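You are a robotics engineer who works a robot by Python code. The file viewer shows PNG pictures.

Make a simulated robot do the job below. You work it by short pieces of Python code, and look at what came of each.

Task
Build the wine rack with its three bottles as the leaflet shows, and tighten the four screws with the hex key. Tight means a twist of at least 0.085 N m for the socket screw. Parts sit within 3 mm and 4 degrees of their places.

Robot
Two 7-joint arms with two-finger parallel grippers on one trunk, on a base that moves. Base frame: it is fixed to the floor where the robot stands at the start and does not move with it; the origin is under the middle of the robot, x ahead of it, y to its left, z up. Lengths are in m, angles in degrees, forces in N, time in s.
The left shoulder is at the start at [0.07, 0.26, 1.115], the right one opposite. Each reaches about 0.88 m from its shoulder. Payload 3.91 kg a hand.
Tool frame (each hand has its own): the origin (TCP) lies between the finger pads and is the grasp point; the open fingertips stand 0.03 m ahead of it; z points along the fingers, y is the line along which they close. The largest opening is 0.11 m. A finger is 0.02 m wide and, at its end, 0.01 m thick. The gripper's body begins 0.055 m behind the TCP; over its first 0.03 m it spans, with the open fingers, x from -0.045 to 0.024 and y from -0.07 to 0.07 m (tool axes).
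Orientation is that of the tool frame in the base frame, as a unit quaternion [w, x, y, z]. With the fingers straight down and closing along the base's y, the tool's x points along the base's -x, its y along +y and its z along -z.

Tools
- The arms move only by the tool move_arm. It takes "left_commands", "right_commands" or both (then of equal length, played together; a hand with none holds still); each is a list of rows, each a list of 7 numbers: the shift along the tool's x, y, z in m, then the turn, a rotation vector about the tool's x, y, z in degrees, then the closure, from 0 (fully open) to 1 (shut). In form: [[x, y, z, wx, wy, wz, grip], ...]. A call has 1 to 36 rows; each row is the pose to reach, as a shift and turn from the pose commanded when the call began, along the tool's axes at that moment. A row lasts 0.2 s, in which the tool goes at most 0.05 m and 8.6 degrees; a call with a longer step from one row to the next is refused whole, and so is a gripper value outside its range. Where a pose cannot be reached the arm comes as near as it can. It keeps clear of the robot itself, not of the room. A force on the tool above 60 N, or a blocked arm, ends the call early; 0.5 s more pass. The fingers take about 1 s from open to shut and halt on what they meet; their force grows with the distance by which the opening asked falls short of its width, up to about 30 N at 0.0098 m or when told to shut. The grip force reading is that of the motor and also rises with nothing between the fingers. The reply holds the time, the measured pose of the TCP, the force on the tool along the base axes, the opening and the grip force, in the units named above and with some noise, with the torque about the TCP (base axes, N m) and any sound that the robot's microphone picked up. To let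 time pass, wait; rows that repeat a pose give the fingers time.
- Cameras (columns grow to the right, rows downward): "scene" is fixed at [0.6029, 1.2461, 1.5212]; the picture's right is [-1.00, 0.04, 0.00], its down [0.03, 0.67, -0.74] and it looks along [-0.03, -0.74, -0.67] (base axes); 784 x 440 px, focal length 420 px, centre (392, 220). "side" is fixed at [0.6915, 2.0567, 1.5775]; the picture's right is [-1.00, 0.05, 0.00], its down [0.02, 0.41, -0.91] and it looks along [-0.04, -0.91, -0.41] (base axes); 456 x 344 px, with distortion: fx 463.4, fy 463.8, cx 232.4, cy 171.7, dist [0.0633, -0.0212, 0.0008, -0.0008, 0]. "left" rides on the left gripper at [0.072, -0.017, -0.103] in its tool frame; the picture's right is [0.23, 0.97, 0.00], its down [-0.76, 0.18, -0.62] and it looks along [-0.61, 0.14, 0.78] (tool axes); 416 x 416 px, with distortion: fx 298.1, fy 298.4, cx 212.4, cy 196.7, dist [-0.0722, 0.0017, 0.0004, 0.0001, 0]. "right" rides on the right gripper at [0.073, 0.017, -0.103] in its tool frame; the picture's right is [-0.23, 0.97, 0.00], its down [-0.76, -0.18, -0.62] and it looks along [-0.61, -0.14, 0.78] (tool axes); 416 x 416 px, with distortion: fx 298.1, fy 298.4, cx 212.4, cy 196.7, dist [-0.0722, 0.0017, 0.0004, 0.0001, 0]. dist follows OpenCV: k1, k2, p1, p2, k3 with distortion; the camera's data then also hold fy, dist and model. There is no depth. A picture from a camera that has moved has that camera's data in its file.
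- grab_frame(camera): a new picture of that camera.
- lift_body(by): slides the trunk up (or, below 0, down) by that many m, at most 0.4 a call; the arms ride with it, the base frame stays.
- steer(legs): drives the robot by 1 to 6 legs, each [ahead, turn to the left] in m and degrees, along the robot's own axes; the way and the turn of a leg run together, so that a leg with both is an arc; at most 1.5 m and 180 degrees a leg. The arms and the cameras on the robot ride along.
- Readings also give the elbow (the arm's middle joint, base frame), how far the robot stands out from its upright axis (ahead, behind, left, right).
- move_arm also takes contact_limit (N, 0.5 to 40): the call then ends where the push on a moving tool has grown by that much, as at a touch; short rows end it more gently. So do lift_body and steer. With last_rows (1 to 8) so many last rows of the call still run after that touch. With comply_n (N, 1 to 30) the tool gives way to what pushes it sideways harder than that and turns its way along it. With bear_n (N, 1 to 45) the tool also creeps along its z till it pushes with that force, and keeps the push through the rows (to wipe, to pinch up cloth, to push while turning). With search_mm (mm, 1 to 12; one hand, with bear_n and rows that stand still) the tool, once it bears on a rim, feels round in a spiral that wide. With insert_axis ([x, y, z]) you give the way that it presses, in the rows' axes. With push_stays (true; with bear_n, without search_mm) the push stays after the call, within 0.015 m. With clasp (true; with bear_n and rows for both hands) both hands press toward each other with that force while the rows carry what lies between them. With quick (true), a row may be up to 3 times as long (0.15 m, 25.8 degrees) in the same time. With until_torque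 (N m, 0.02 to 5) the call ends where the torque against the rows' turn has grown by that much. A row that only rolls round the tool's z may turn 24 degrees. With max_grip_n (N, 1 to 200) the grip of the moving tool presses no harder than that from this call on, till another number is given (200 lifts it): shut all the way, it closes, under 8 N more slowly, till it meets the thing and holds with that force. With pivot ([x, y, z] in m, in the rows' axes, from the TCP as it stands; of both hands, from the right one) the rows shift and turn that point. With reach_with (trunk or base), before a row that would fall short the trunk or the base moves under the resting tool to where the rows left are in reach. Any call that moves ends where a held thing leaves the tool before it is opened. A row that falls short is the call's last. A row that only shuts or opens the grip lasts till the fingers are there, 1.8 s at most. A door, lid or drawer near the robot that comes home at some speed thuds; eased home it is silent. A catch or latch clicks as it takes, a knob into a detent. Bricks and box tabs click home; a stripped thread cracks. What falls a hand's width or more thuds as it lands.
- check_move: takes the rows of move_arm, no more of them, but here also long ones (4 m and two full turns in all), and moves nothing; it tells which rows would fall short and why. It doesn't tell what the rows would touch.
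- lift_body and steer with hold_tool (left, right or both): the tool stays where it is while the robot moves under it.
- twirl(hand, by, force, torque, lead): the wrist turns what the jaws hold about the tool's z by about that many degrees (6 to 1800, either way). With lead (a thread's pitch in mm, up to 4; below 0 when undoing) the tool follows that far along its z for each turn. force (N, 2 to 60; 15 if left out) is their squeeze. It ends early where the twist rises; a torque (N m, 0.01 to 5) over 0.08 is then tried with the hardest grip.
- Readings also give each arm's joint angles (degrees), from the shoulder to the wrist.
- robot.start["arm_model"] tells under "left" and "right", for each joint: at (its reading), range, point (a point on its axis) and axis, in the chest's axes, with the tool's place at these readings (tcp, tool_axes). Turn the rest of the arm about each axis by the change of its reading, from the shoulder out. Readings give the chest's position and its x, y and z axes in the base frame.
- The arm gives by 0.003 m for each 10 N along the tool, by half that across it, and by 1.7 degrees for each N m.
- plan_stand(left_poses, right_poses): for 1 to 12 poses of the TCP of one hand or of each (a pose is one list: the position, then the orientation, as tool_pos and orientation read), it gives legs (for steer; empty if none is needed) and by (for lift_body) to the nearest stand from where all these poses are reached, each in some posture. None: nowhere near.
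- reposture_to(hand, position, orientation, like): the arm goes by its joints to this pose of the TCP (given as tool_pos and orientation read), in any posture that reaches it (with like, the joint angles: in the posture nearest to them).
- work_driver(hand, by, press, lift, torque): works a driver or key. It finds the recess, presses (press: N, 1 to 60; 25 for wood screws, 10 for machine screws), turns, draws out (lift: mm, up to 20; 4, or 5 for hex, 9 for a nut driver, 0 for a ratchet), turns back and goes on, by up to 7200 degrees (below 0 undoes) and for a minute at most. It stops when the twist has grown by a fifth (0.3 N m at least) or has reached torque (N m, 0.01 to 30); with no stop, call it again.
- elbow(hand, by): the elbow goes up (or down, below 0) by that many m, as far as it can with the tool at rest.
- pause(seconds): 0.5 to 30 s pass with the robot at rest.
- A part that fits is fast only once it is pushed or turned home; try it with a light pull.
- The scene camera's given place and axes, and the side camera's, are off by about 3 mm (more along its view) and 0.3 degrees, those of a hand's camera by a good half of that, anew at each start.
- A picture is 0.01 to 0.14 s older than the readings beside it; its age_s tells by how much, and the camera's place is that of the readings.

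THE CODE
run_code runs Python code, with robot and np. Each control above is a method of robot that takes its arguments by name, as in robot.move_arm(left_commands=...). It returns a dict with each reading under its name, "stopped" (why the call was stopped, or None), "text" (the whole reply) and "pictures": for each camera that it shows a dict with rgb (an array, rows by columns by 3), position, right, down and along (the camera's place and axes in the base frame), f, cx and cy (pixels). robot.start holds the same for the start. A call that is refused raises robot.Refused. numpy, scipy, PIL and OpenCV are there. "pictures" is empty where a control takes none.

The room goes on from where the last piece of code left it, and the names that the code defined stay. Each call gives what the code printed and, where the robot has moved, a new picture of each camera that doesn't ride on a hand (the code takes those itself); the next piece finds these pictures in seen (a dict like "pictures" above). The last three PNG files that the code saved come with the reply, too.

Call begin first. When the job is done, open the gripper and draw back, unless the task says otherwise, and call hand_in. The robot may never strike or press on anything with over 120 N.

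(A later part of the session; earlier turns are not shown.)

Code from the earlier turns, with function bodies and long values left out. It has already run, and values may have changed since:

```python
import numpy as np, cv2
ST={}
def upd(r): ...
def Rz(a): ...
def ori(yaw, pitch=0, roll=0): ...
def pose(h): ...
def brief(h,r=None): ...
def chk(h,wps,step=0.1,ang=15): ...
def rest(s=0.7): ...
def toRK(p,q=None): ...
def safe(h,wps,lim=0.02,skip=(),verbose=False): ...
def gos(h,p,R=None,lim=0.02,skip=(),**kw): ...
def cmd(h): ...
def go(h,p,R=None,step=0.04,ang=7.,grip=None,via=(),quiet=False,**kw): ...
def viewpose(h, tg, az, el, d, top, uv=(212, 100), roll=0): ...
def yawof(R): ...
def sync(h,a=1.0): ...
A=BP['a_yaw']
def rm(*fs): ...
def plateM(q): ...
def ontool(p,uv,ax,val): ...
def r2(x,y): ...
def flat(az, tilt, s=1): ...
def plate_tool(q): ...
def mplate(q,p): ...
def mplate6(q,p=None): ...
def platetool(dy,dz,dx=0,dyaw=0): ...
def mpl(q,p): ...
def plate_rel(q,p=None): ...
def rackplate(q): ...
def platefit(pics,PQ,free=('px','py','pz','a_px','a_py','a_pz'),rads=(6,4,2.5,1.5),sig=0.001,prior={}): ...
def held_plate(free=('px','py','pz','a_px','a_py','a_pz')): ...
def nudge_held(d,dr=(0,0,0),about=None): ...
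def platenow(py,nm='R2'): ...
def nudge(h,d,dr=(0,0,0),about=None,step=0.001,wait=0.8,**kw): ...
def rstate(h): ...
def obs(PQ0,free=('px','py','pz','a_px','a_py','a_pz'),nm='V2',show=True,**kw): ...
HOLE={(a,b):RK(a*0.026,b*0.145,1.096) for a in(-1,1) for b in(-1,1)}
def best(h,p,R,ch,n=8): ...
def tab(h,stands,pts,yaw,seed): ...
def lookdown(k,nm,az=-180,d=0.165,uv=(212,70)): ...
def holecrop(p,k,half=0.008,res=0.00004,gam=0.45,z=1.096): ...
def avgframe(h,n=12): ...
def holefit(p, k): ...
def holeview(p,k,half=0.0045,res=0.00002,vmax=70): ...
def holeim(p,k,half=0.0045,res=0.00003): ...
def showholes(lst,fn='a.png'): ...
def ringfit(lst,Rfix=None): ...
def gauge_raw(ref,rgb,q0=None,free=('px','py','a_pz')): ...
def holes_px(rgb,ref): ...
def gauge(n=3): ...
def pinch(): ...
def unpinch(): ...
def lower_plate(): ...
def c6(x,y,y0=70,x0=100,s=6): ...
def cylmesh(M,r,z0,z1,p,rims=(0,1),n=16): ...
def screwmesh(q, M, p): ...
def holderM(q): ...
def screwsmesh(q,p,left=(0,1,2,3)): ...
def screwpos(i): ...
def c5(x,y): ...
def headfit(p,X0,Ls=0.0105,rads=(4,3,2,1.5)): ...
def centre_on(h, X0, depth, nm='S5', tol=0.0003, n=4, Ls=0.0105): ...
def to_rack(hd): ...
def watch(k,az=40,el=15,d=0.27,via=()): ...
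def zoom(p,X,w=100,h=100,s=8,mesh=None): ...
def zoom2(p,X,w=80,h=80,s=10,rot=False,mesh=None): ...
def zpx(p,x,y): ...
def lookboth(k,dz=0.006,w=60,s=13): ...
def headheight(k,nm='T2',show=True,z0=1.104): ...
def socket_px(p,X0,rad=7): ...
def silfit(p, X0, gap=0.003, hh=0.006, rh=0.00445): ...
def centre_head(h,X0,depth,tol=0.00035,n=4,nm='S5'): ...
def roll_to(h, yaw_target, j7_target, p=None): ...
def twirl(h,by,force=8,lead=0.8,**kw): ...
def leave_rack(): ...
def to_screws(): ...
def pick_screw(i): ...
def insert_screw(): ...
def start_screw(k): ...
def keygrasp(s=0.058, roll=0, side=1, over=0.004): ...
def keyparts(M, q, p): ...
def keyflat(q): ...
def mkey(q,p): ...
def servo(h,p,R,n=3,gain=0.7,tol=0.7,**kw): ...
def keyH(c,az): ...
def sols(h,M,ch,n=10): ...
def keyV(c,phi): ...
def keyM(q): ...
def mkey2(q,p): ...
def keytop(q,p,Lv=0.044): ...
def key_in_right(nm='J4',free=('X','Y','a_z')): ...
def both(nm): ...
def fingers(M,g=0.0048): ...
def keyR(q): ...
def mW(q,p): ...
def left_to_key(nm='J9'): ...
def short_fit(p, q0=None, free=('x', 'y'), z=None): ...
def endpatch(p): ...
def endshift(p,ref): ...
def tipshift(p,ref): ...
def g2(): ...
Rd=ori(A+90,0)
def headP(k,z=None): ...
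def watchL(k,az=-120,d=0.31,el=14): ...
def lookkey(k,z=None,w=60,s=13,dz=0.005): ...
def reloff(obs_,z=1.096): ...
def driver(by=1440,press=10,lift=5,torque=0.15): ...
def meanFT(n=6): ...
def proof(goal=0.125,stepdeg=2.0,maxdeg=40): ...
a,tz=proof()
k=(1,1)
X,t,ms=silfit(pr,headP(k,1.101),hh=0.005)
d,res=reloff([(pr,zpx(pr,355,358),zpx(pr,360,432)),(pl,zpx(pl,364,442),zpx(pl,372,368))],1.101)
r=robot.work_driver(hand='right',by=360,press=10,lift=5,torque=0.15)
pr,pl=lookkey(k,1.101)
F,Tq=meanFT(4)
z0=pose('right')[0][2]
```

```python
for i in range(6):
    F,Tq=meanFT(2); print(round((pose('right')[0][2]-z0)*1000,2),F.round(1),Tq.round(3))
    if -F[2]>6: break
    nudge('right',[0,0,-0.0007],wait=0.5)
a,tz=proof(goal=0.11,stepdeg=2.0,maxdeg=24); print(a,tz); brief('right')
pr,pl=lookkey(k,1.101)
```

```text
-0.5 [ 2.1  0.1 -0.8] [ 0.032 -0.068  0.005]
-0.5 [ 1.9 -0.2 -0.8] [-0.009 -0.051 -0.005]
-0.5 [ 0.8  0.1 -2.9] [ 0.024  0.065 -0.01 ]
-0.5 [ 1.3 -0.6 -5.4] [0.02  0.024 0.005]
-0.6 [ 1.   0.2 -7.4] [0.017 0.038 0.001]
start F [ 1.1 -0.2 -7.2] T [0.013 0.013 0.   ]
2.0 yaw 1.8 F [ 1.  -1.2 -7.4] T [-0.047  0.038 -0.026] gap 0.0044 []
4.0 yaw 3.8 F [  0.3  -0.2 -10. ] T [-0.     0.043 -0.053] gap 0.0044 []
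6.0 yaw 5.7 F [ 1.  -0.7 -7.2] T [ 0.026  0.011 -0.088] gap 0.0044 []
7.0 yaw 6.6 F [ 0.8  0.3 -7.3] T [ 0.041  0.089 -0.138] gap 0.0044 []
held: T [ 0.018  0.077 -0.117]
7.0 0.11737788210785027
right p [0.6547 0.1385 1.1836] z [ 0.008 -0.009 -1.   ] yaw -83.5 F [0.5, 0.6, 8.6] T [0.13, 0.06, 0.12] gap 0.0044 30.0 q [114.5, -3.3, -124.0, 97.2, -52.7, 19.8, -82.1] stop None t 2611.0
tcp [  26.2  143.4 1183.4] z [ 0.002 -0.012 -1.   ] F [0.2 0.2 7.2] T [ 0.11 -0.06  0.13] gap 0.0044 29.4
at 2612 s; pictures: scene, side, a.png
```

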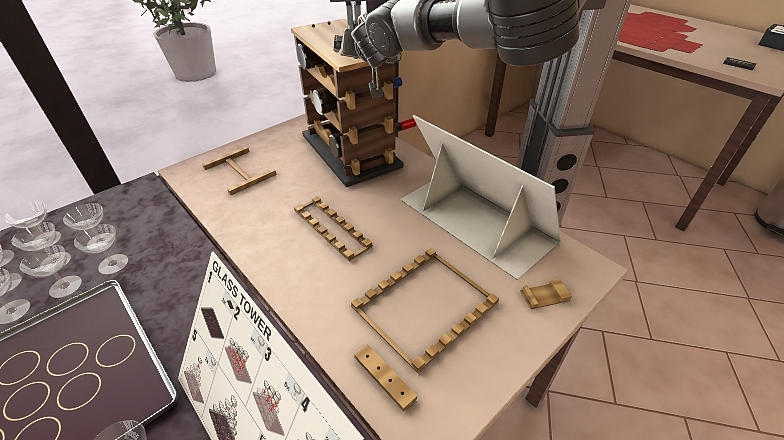

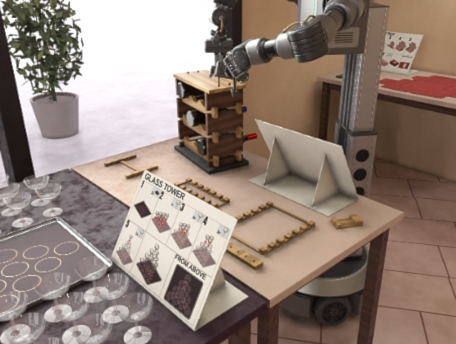

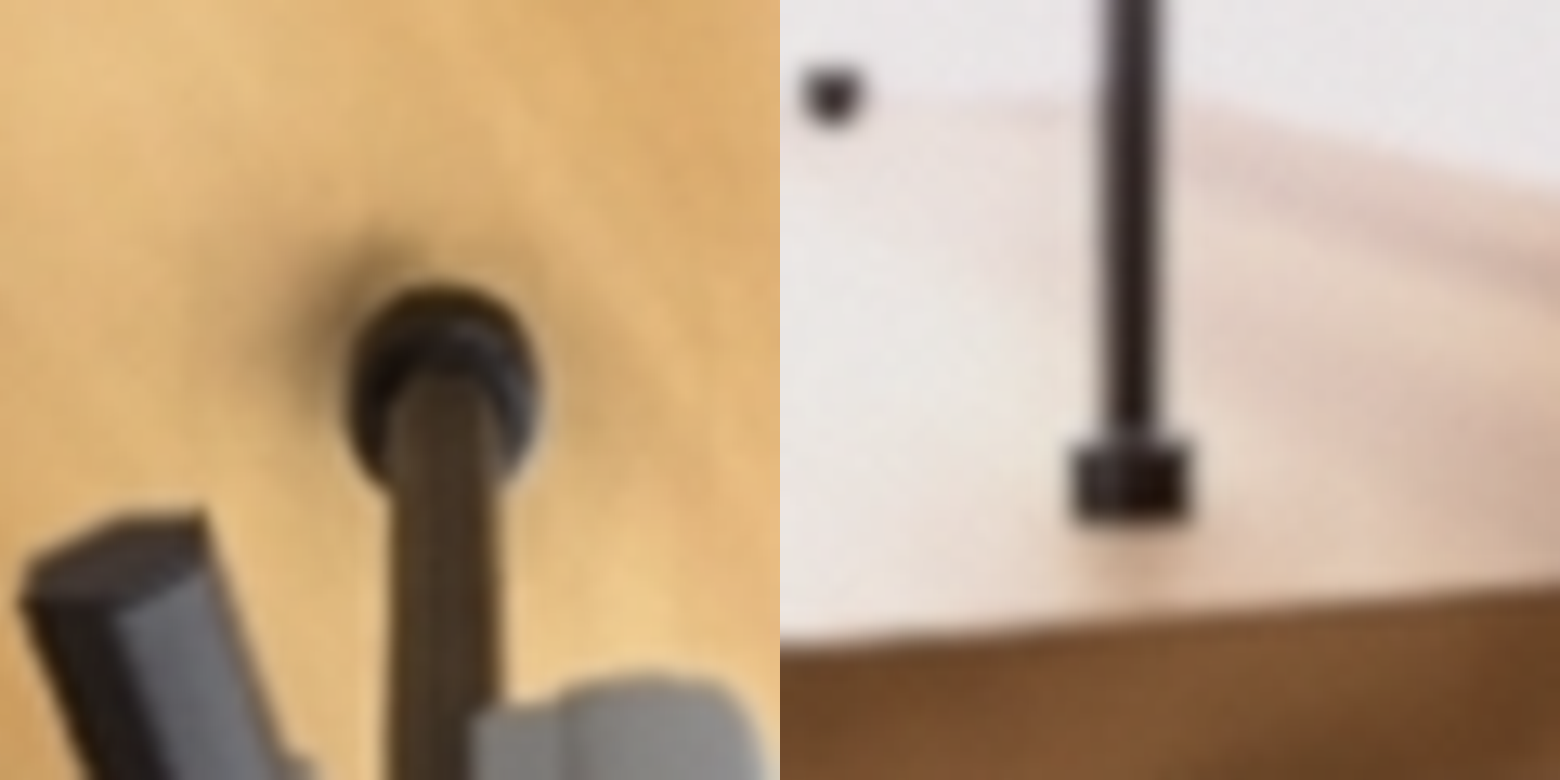

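```python
def unload(a):
    pc,Rc_=cmd('right'); go('right',pc,Rc_@Rz(-a),ang=0.7,quiet=True); F,Tq=meanFT(2); print('eased',F.round(1),Tq.round(3))
    pc,Rc_=cmd('right'); r=go('right',pc-Rc_[:,2]*0.016,Rc_,step=0.002,quiet=True,contact_limit=12); rest(0.5); brief('right')
unload(6)
def rollj(j7t,p):
    # roll about the vertical (tool down) to Rd by the way that brings joint 7 to about j7t
    for i in range(6):
        pc,Rc_=cmd('right'); y=yawof(Rc_); j=ST['right_joint angles'][6]
        d=(yawof(Rd)-y+180)%360-180; d=min((d+360*n for n in(-1,0,1)),key=lambda v:abs(j-v-j7t))
        if abs(d)<=90: gos('right',p,Rd,quiet=True,lim=0.005,ang=8); return
        gos('right',p,ori(y+np.sign(d)*80,0),quiet=True,lim=0.005,ang=8)
pc=headP(k,1.101)+[0,0,0.086+0.03]
gos('right',pc,ori(yawof(cmd('right')[1]),0),quiet=True,lim=0.005)
rollj(70,pc); brief('right')
k=(-1,1)
gos('right',headP(k,1.101)+[0,0,0.086+0.03],Rd,quiet=True,lim=0.005)
gos('right',headP(k,1.103)+Rz(A)@[0.001,-0.001,0.086+0.014],Rd,quiet=True,lim=0.005,step=0.004); brief('right')
watchL(k,az=-110,d=0.30,el=8)
pr,pl=lookkey(k,1.103)
```

```text
eased [ 1.2 -0.6 -7.1] [0.    0.005 0.01 ]
right p [0.654  0.1379 1.1975] z [ 0.006 -0.012 -1.   ] yaw -78.0 F [-0.4, 0.2, -1.0] T [-0.01, 0.03, -0.01] gap 0.0044 30.1 q [116.4, -3.3, -123.9, 97.6, -52.5, 21.6, -87.4] stop None t 2617.3
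right p [0.6536 0.1386 1.2173] z [-0.001 -0.002 -1.   ] yaw 118.7 F [-0.7, 1.0, -0.1] T [0.0, -0.02, -0.02] gap 0.0044 30.3 q [110.1, 1.1, -109.3, 96.0, -69.1, 18.0, 70.9] stop None t 2623.3
right p [0.6081 0.1129 1.2026] z [-0.004 -0.002 -1.   ] yaw 118.8 F [-0.1, -0.7, -0.2] T [0.01, 0.02, 0.03] gap 0.0044 30.1 q [109.4, 4.9, -108.1, 109.4, -68.3, 13.0, 79.8] stop None t 2625.6
left p [0.5801 0.2841 1.1808] z [ 0.148 -0.892 -0.427] yaw -86.4 F [0.2, 0.0, -0.2] T [-0.01, 0.01, 0.0] gap 0.1097 0.1 q [71.2, 58.8, -93.9, 123.1, -19.9, 10.9, 49.4] stop None t 2627.3
tcp [ -25.9  143.4 1202.9] z [-0.001 -0.    -1.   ] F [-0.1 -0.5  0.6] T [ 0.    0.   -0.02] gap 0.0044 29.2
at 2628 s; pictures: scene, side, a.png
```

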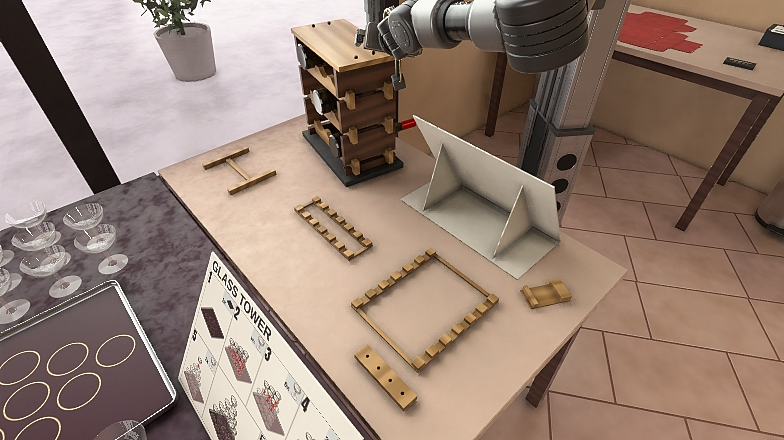

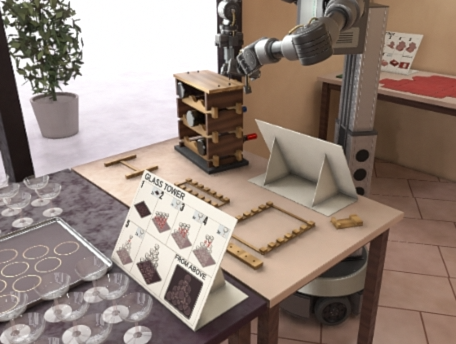

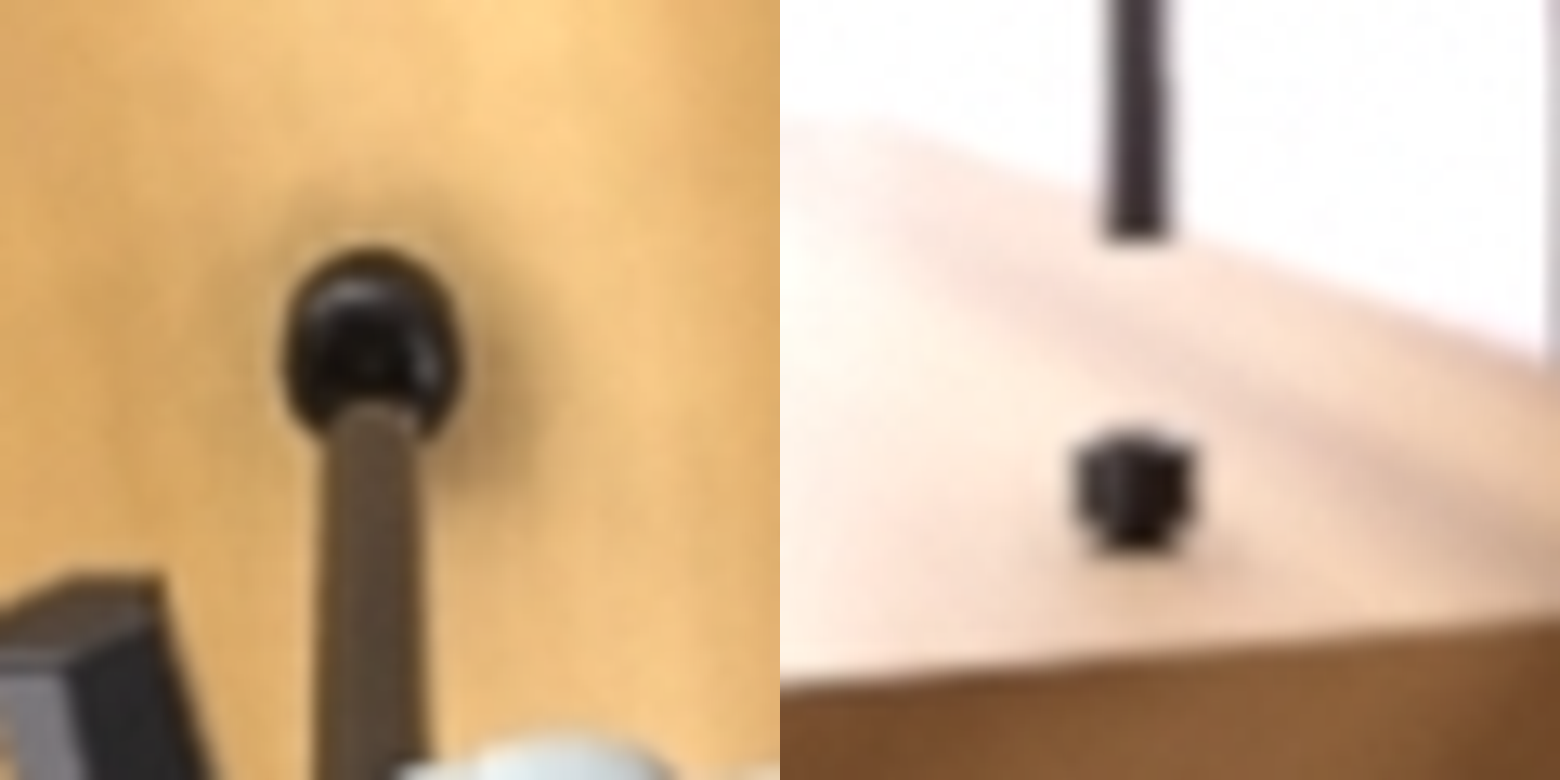

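```python
d,res=reloff([(pr,zpx(pr,372,365),zpx(pr,372,440)),(pl,zpx(pl,356,442),zpx(pl,358,238))],1.103); print(d,res)
assert np.abs(d[:2]).max()<4 and 10<d[2]<20
nudge('right',[-d[0]/1000*0.8,-d[1]/1000*0.8,-(d[2]-5.5)/1000],step=0.002)
pr,pl=lookkey(k,1.103)
X,t,ms=silfit(pr,headP(k,1.103),hh=0.005); print((toRK(X)*1000).round(1),(t*1000).round(2))
```

```text
[-0.42 -1.34 14.4 ] [ 0.14  0.01  0.21 -0.01]
tcp [ -26.4  144.8 1195.2] z [-0. -0. -1.] F [-0.2 -0.7 -0.8] T [ 0.02 -0.02  0.04] gap 0.0044 30.1
[ -25.3  143.1 1103. ] [ 1.72 -1.16 92.16]
at 2631 s; pictures: scene, side, a.png
```

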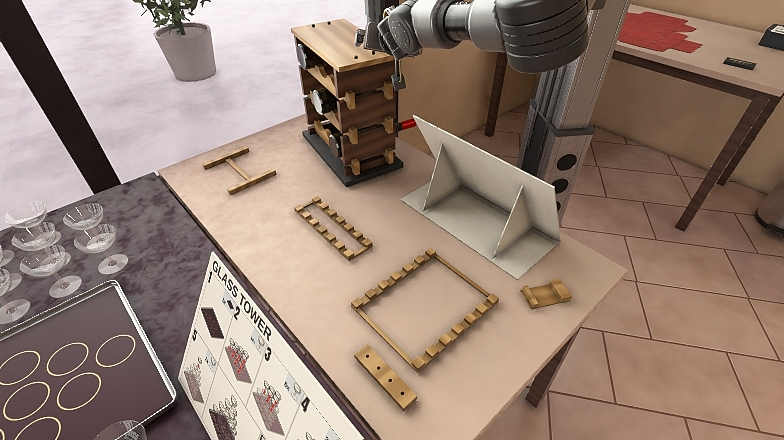

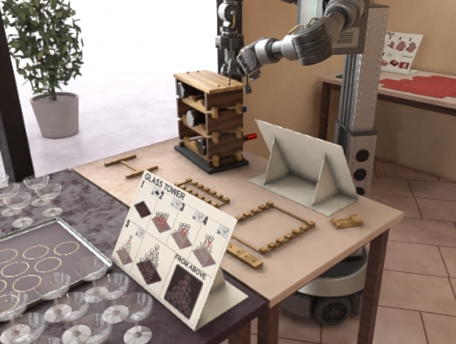

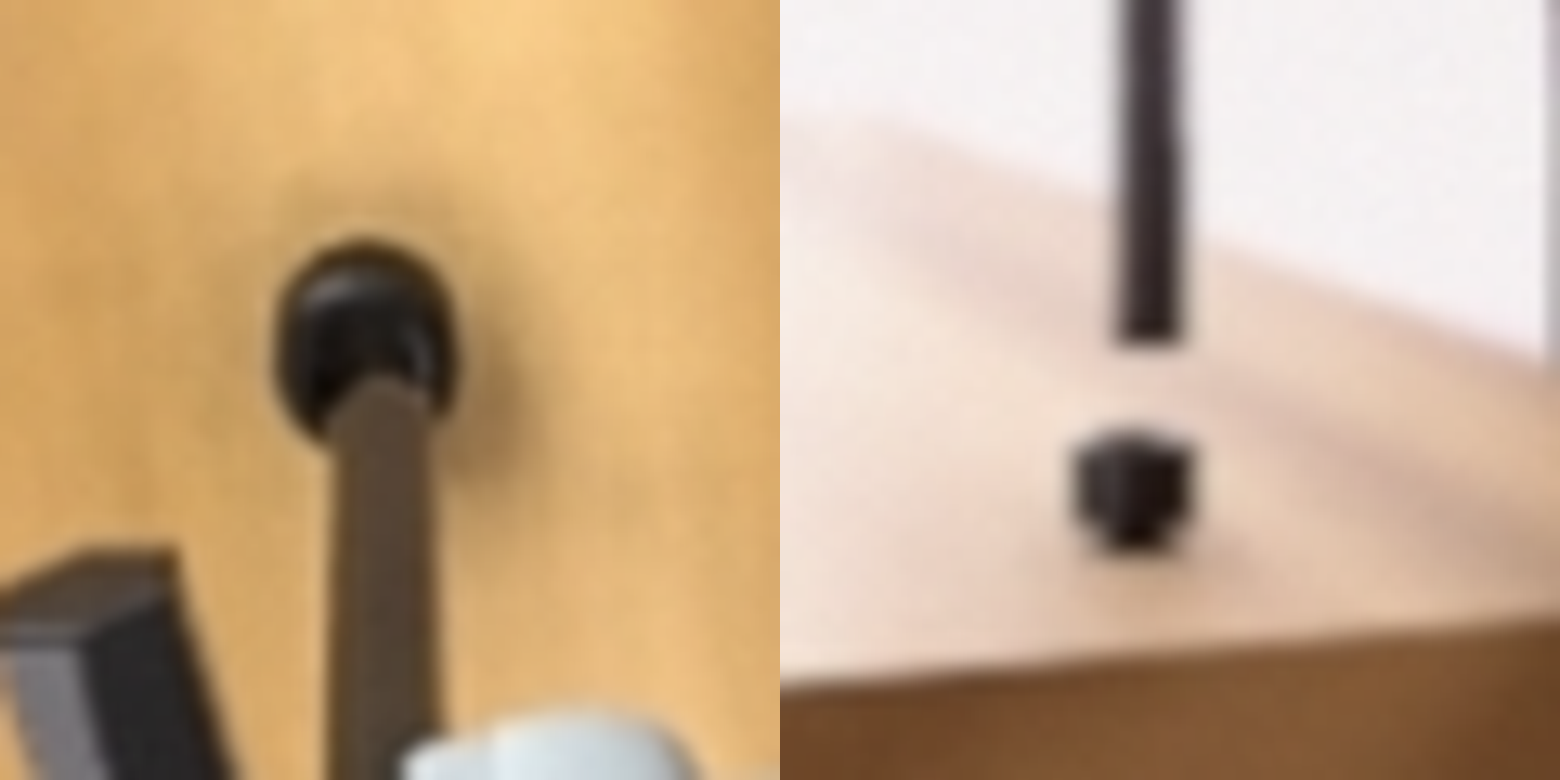

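```python
d,res=reloff([(pr,zpx(pr,367,358),zpx(pr,380,418)),(pl,zpx(pl,355,442),zpx(pl,369,341))],1.103); print(d,res)
nudge('right',[-d[0]/1000*0.8,-d[1]/1000*0.8,-0.001],step=0.001); brief('right')
r=driver(); print('turned',r['turned'])
pr,pl=lookkey(k,1.101)
```

```text
[-0.67  0.56  7.23] [ 0.16  0.02  0.24 -0.01]
right p [0.6087 0.115  1.1945] z [-0.001 -0.002 -1.   ] yaw 118.7 F [-0.1, 0.1, -0.4] T [0.01, 0.03, -0.02] gap 0.0044 29.3 q [108.4, 4.6, -108.6, 109.0, -68.0, 11.9, 79.6] stop None t 2631.9
turned: 0.0
stopped: the bit has found no recess | stopped: the bit has found no recess
['right_contact_force: [0.0, -0.7, 1.5]', 'right_ft_torque: [-0.04, 0.01, 0.05]']
right p [0.6081 0.1142 1.1902] z [ 0.001  0.02  -1.   ] yaw -113.8 F [-0.4, 0.7, 2.1] T [-0.02, 0.01, 0.02] gap 0.0044 30.0 q [109.0, 4.9, -110.8, 109.6, -64.8, 11.2, -47.5] stop None t 2695.1
turned 0.0
tcp [ -25.1  144.1 1189.4] z [ 0.01   0.017 -1.   ] F [-0.1  0.2  0.7] T [-0.02  0.07 -0.01] gap 0.0044 30.1
at 2696 s; pictures: scene, side, a.png
```

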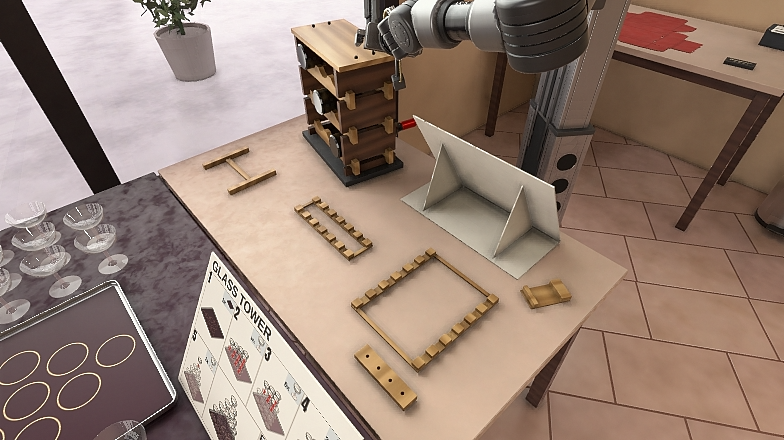

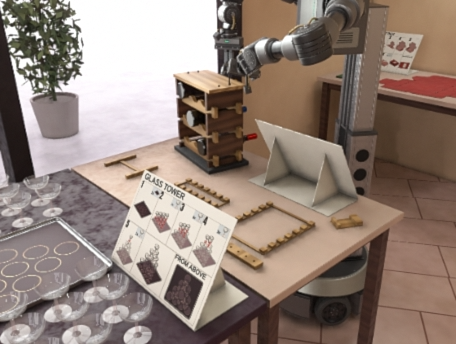

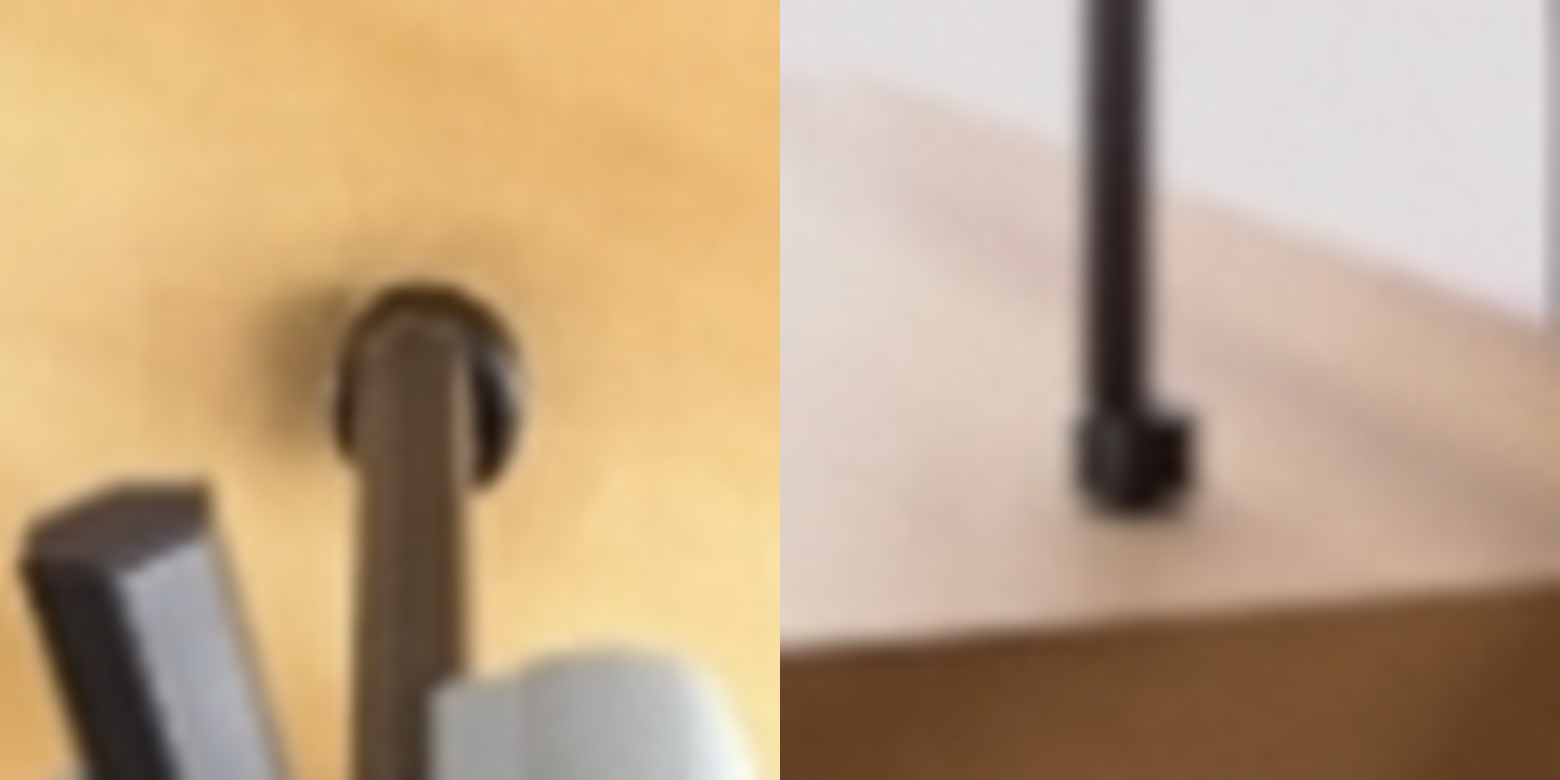

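```python
nudge('right',[0,0,0.008],step=0.002)
Re=ori(A-90,0)
gos('right',headP(k,1.103)+Rz(A)@[0.001,-0.001,0.086+0.011],Re,quiet=True,lim=0.005,ang=6); rest(0.5); brief('right')
pr,pl=lookkey(k,1.103)
```

```text
right p [0.6088 0.1129 1.1987] z [-0.001  0.003 -1.   ] yaw -61.7 F [0.3, 0.0, -0.1] T [-0.02, -0.01, -0.01] gap 0.0044 30.1 q [113.5, 3.4, -114.5, 110.0, -60.6, 14.5, -98.3] stop None t 2700.4
tcp [ -25.8  142.6 1198.6] z [ 0.001  0.002 -1.   ] F [-0.6  0.6 -0.1] T [0.02 0.02 0.01] gap 0.0044 29.5
at 2701 s; pictures: scene, side, a.png
```

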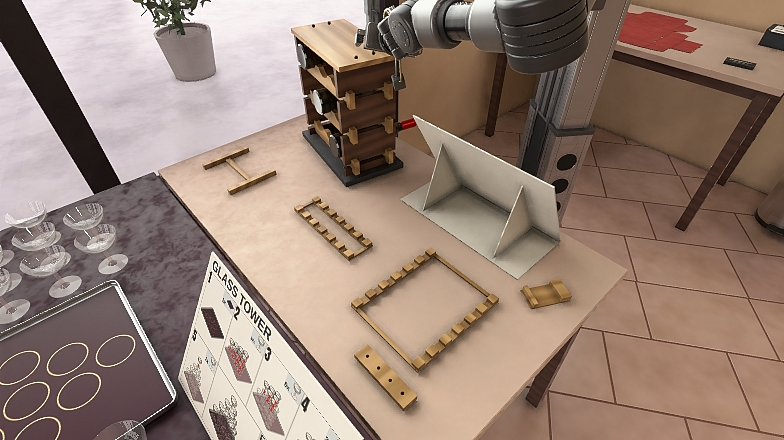

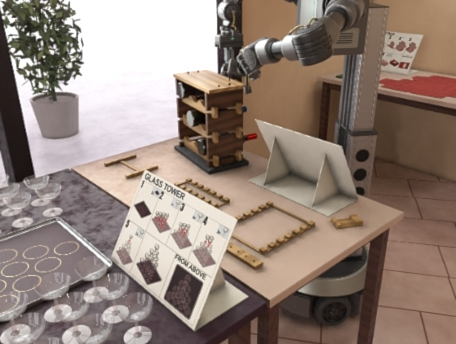

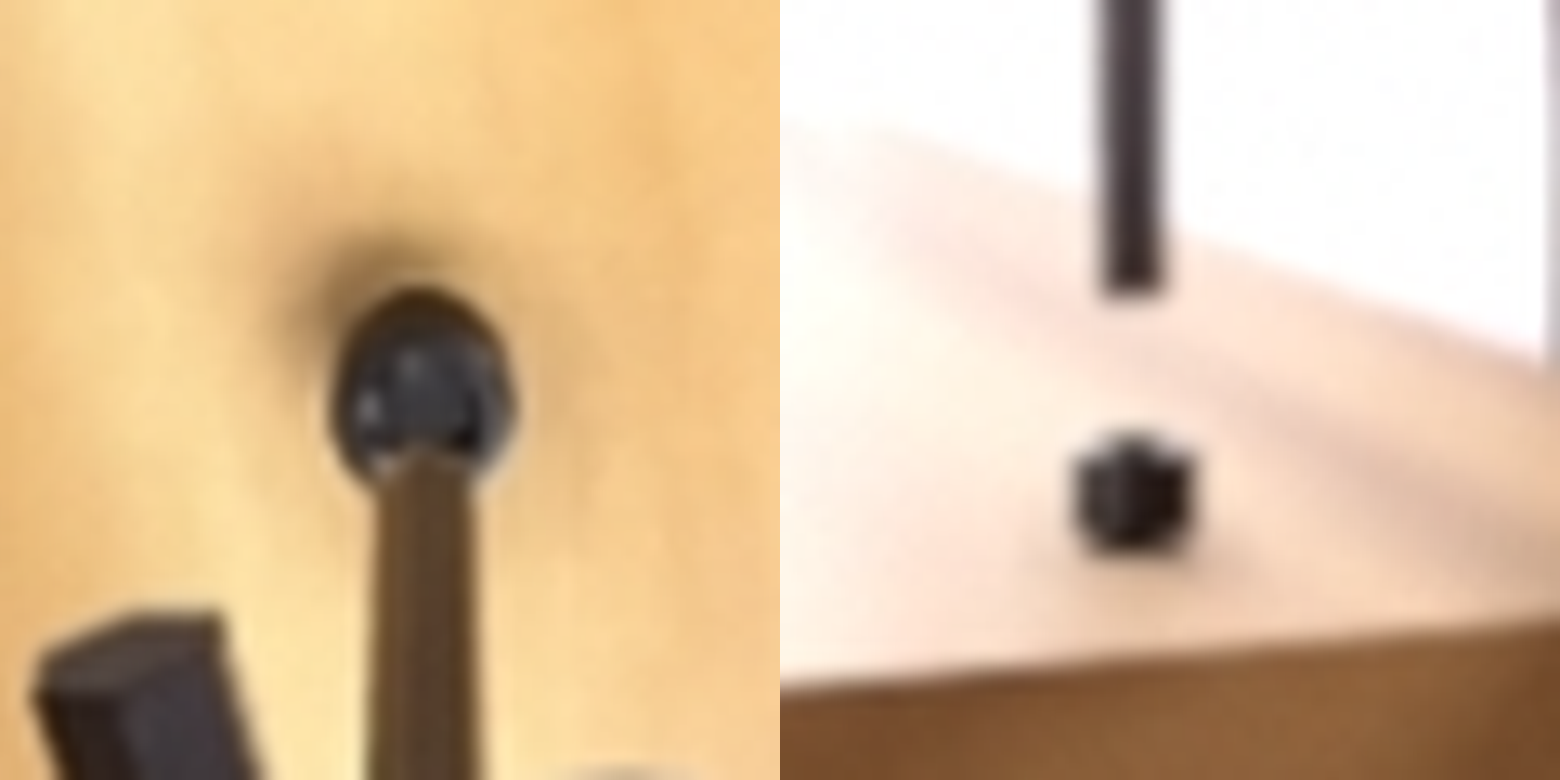

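```python
d,res=reloff([(pr,zpx(pr,424,412),zpx(pr,425,485)),(pl,zpx(pl,356,450),zpx(pl,352,293))],1.1025); print(d,res)
assert np.abs(d[:2]).max()<4 and 8<d[2]<20
nudge('right',[-d[0]/1000*0.8,-d[1]/1000*0.8,-(d[2]-4.5)/1000],step=0.002)
pr,pl=lookkey(k,1.103)
X,t,ms=silfit(pr,headP(k,1.1025),hh=0.005); print((toRK(X)*1000).round(1),(t*1000).round(2))
```

```text
[ 0.23  0.32 11.22] [ 0.13  0.01 -0.19 -0.01]
tcp [ -26.4  142.9 1192.4] z [ 0.001  0.003 -1.   ] F [-0.3  0.1  0.3] T [-0.01  0.   -0.01] gap 0.0044 29.4
[ -26.3  143.1 1102.5] [-0.01  0.05 89.95]
at 2704 s; pictures: scene, side, a.png
```

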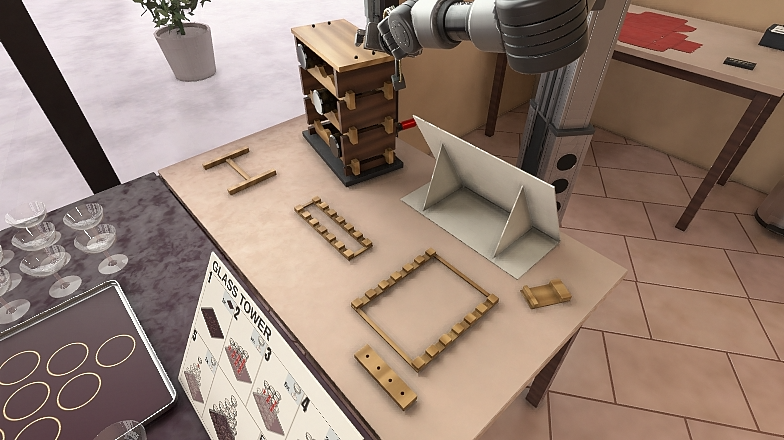

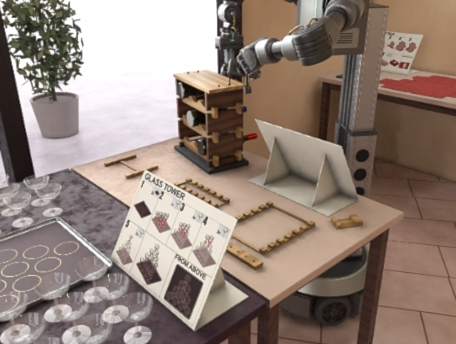

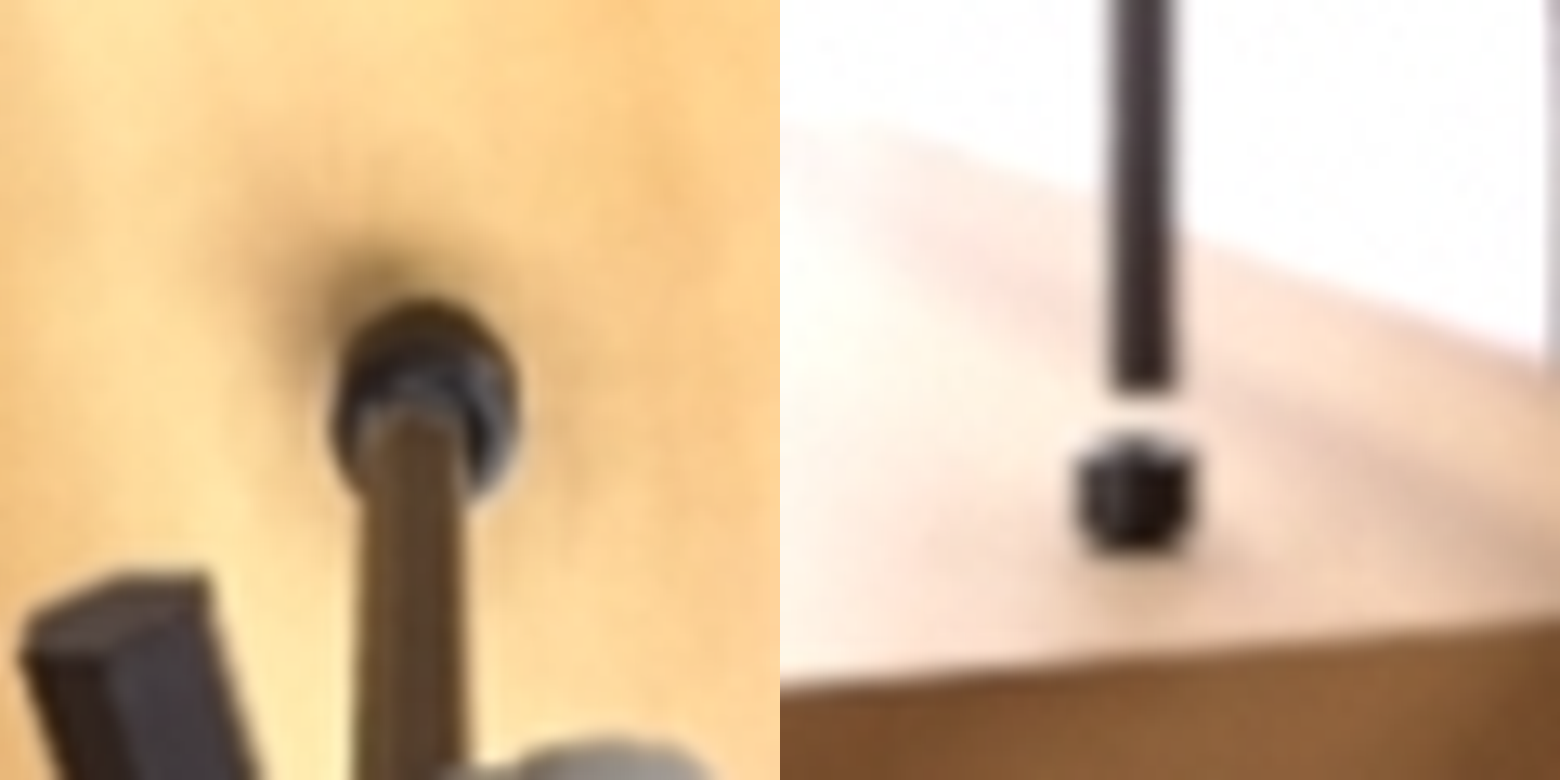

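```python
d,res=reloff([(pr,zpx(pr,427,425),zpx(pr,414,447)),(pl,zpx(pl,356,450),zpx(pl,363,387))],1.1025); print(d,res)
nudge('right',[-d[0]/1000*0.7,-d[1]/1000*0.7,0],step=0.001); brief('right')
r=driver(); print('turned',r['turned'])
pr,pl=lookkey(k,1.101)
```

```text
[-0.44  0.7   4.54] [ 0.09  0.01 -0.13 -0.01]
right p [0.6083 0.1124 1.1926] z [-0.001  0.003 -1.   ] yaw -61.7 F [-0.4, 1.1, -0.3] T [-0.03, 0.01, 0.03] gap 0.0044 29.4 q [112.7, 3.3, -114.8, 110.0, -60.4, 13.6, -98.2] stop None t 2704.9
turned: 528.0
stopped: the twist has grown | stopped: the twist has grown
['right_contact_force: [-0.3, -0.3, 1.1]', 'right_ft_torque: [-0.02, 0.03, 0.01]']
right p [0.6081 0.1136 1.1835] z [-0.001  0.004 -1.   ] yaw 156.2 F [0.5, 0.7, 0.4] T [-0.01, 0.04, 0.07] gap 0.0044 30.1 q [105.1, 5.1, -106.4, 108.4, -70.9, 9.6, 41.2] stop None t 2752.1
turned 528.0
tcp [ -24.8  143.4 1183.7] z [ 0.002  0.004 -1.   ] F [ 0.9 -0.3  0.6] T [-0.    0.01  0.  ] gap 0.0044 29.7
at 2753 s; pictures: scene, side, a.png
```

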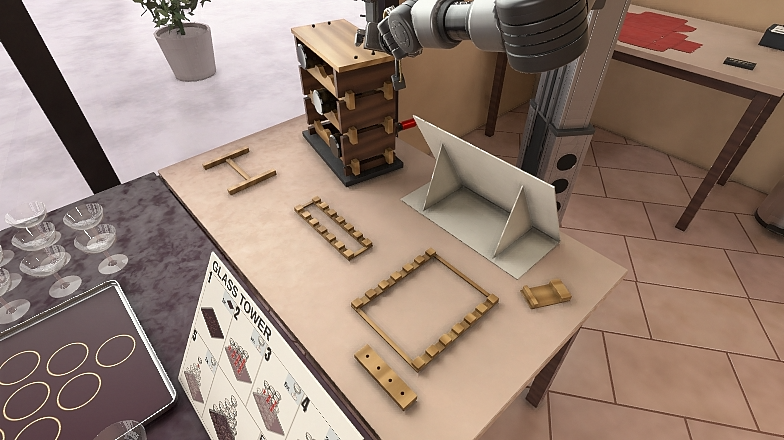

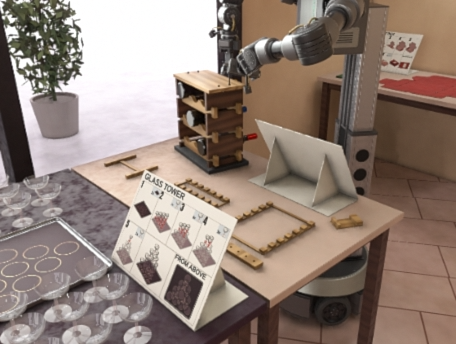

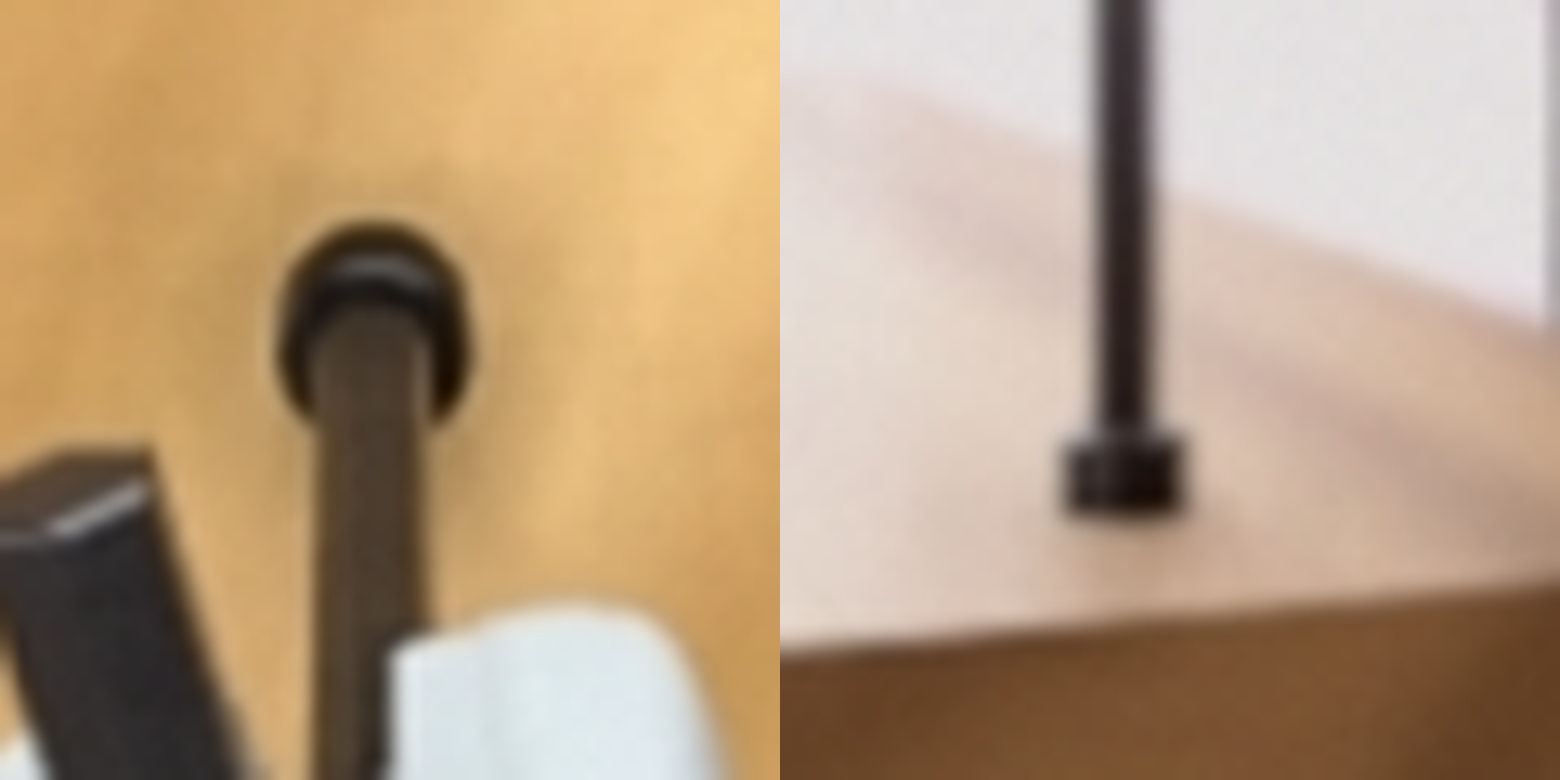

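```python
def presskey(f=6):
    z0=pose('right')[0][2]
    for i in range(8):
        F,Tq=meanFT(2); print(round((pose('right')[0][2]-z0)*1000,2),F.round(1),Tq.round(3))
        if -F[2]>f: break
        nudge('right',[0,0,-0.0007],wait=0.5)
presskey()
a,tz=proof(goal=0.115,stepdeg=2.0,maxdeg=40); print(a,tz); brief('right')
pr,pl=lookkey(k,1.101)
```

```text
0.0 [-0.5  0.3 -1.2] [-0.003  0.047  0.005]
-0.1 [-0.7 -0.3 -2.6] [0.049 0.046 0.   ]
-0.1 [-0.6 -0.2 -3.4] [-0.059  0.016 -0.02 ]
-0.1 [-1.1  0.3 -5.9] [ 0.014 -0.026  0.006]
-0.2 [-0.3 -0.8 -7.4] [-0.027 -0.007 -0.05 ]
start F [-0.4 -0.1 -7.4] T [-0.001 -0.007 -0.003]
2.0 yaw 1.9 F [-1.  -0.4 -7.9] T [-0.015  0.018 -0.043] gap 0.0044 []
4.0 yaw 3.9 F [ 0.3  0.5 -5.8] T [-0.01  -0.003 -0.097] gap 0.0044 []
5.0 yaw 4.7 F [-0.7  1.  -7.7] T [-0.013  0.018 -0.12 ] gap 0.0044 []
held: T [-0.03   0.014 -0.119]
5.0 0.11899244315932916
right p [0.61   0.1145 1.1837] z [-0.002  0.    -1.   ] yaw 151.5 F [-0.1, -0.6, 8.0] T [-0.05, 0.03, 0.12] gap 0.0044 29.8 q [105.8, 4.7, -107.9, 108.1, -69.4, 10.0, 45.8] stop None t 2778.0
tcp [ -24.4  142.9 1183.4] z [-0.001  0.002 -1.   ] F [0.1 0.2 7.3] T [-0.02  0.06  0.06] gap 0.0044 30.2
at 2779 s; pictures: scene, side, a.png
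```

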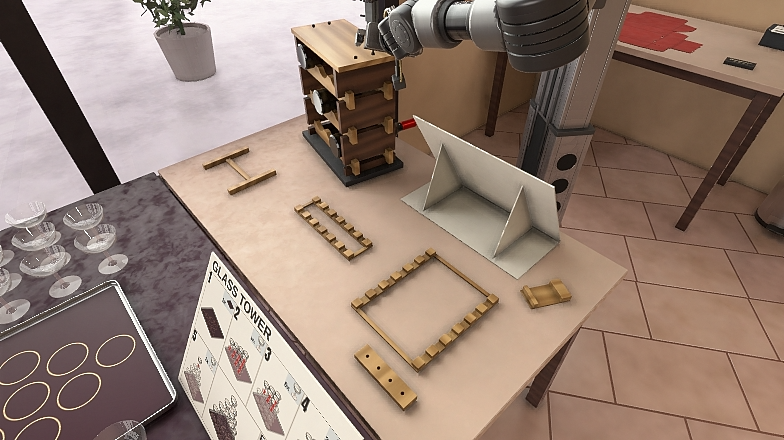

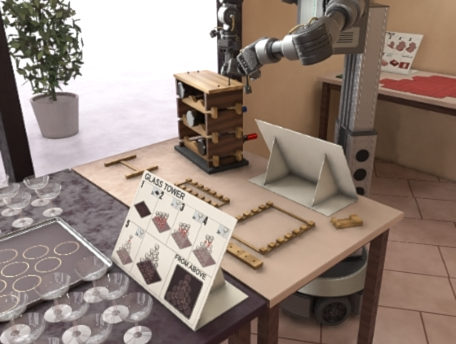

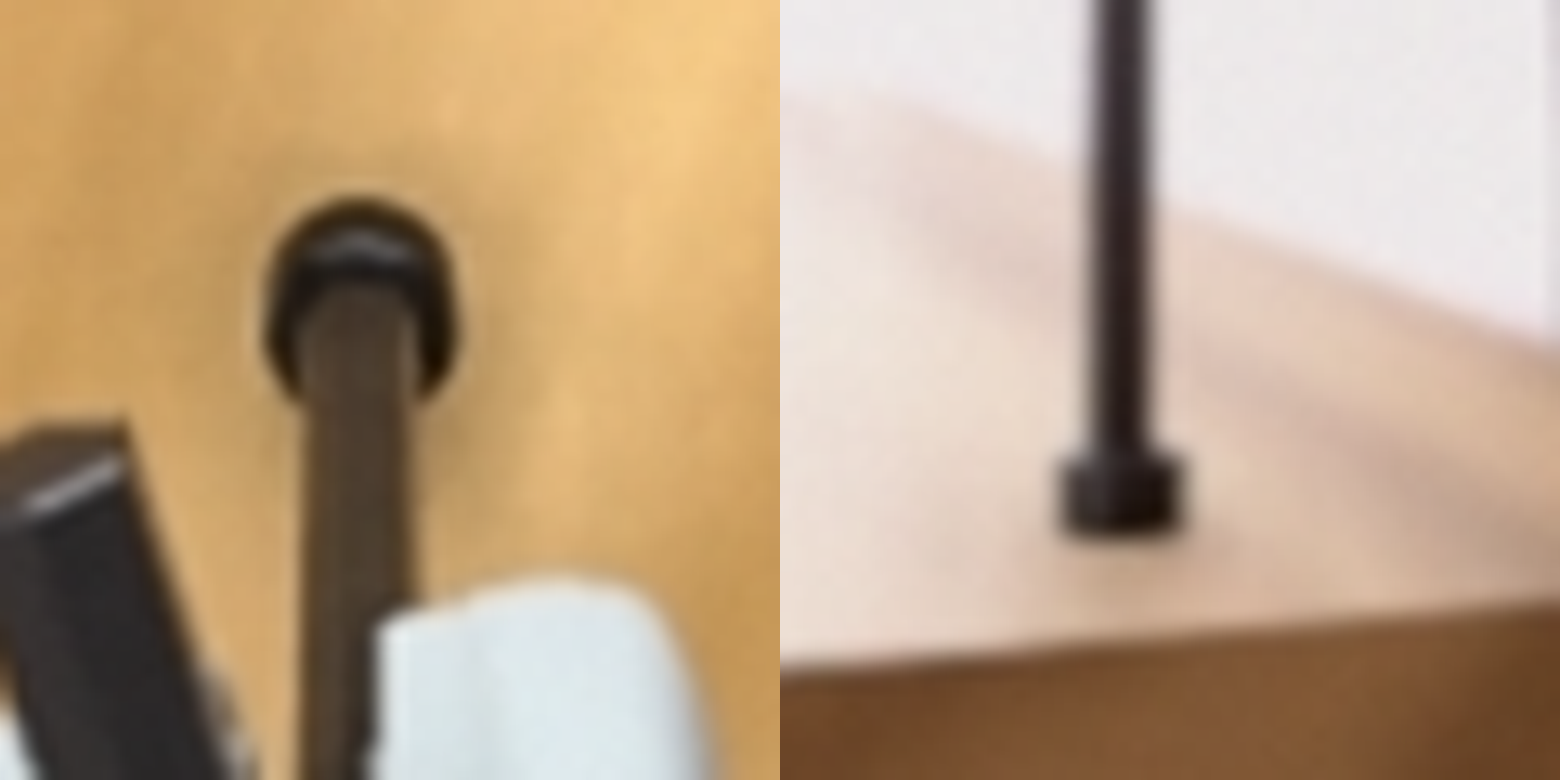

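```python
unload(4.5)
def rollj(j7t,p,Rt):
    for i in range(6):
        pc,Rc_=cmd('right'); y=yawof(Rc_); j=ST['right_joint angles'][6]
        d=(yawof(Rt)-y+180)%360-180; d=min((d+360*n for n in(-1,0,1)),key=lambda v:abs(j-v-j7t))
        if abs(d)<=90: gos('right',p,Rt,quiet=True,lim=0.005,ang=8); return
        gos('right',p,ori(y+np.sign(d)*80,0),quiet=True,lim=0.005,ang=8)
pc=headP(k,1.101)+[0,0,0.086+0.035]
gos('right',pc,ori(yawof(cmd('right')[1]),0),quiet=True,lim=0.005)
rollj(-100,pc,Re); brief('right')
k=(1,-1)
gos('right',headP(k,1.101)+[0,0,0.086+0.035],Re,quiet=True,lim=0.005,step=0.02)
gos('right',headP(k,1.103)+Rz(A)@[0.001,-0.001,0.086+0.013],Re,quiet=True,lim=0.005,step=0.004); brief('right')
for az,d_,el in((-110,0.42,8),(-120,0.42,8),(-130,0.38,8),(-100,0.42,8)):
    po,Ro=viewpose('left',HOLE[k]+[0,0,0.015],A+az,el,d_,0,uv=(208,80))
    try:
        print(az,toRK(po).round(3)); safe('left',[(po,Ro)],0.02,()); print(chk('left',[(po,Ro)],0.05,10))
    except Exception as e: print(az,e)
```

```text
eased [-0.2 -1.4 -5.7] [-0.067  0.027 -0.01 ]
right p [0.6082 0.1126 1.1968] z [ 0.002  0.01  -1.   ] yaw 155.6 F [0.0, -0.2, -0.3] T [0.0, -0.01, 0.03] gap 0.0044 30.0 q [107.3, 5.5, -106.8, 109.2, -69.6, 11.2, 42.5] stop None t 2783.8
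right p [0.6069 0.1146 1.2211] z [ 0.001 -0.003 -1.   ] yaw -61.2 F [0.0, -0.6, -0.8] T [0.01, 0.02, 0.0] gap 0.0044 30.1 q [118.1, 2.4, -116.5, 110.6, -57.2, 18.1, -97.2] stop None t 2789.2
right p [ 0.793  -0.1151  1.2025] z [ 0.001 -0.003 -1.   ] yaw -61.3 F [-0.3, -0.4, -0.5] T [-0.04, -0.02, -0.01] gap 0.0044 30.3 q [112.7, 23.5, -130.9, 81.1, -62.1, 25.0, -147.6] stop None t 2795.1
-110 [0.127 0.128 1.192]
every row is in reach
-120 [0.173 0.106 1.192]
every row is in reach
-130 [0.188 0.047 1.187]
every row is in reach
-100 [0.078 0.142 1.192]
every row is in reach
at 2795 s; pictures: scene, side
```

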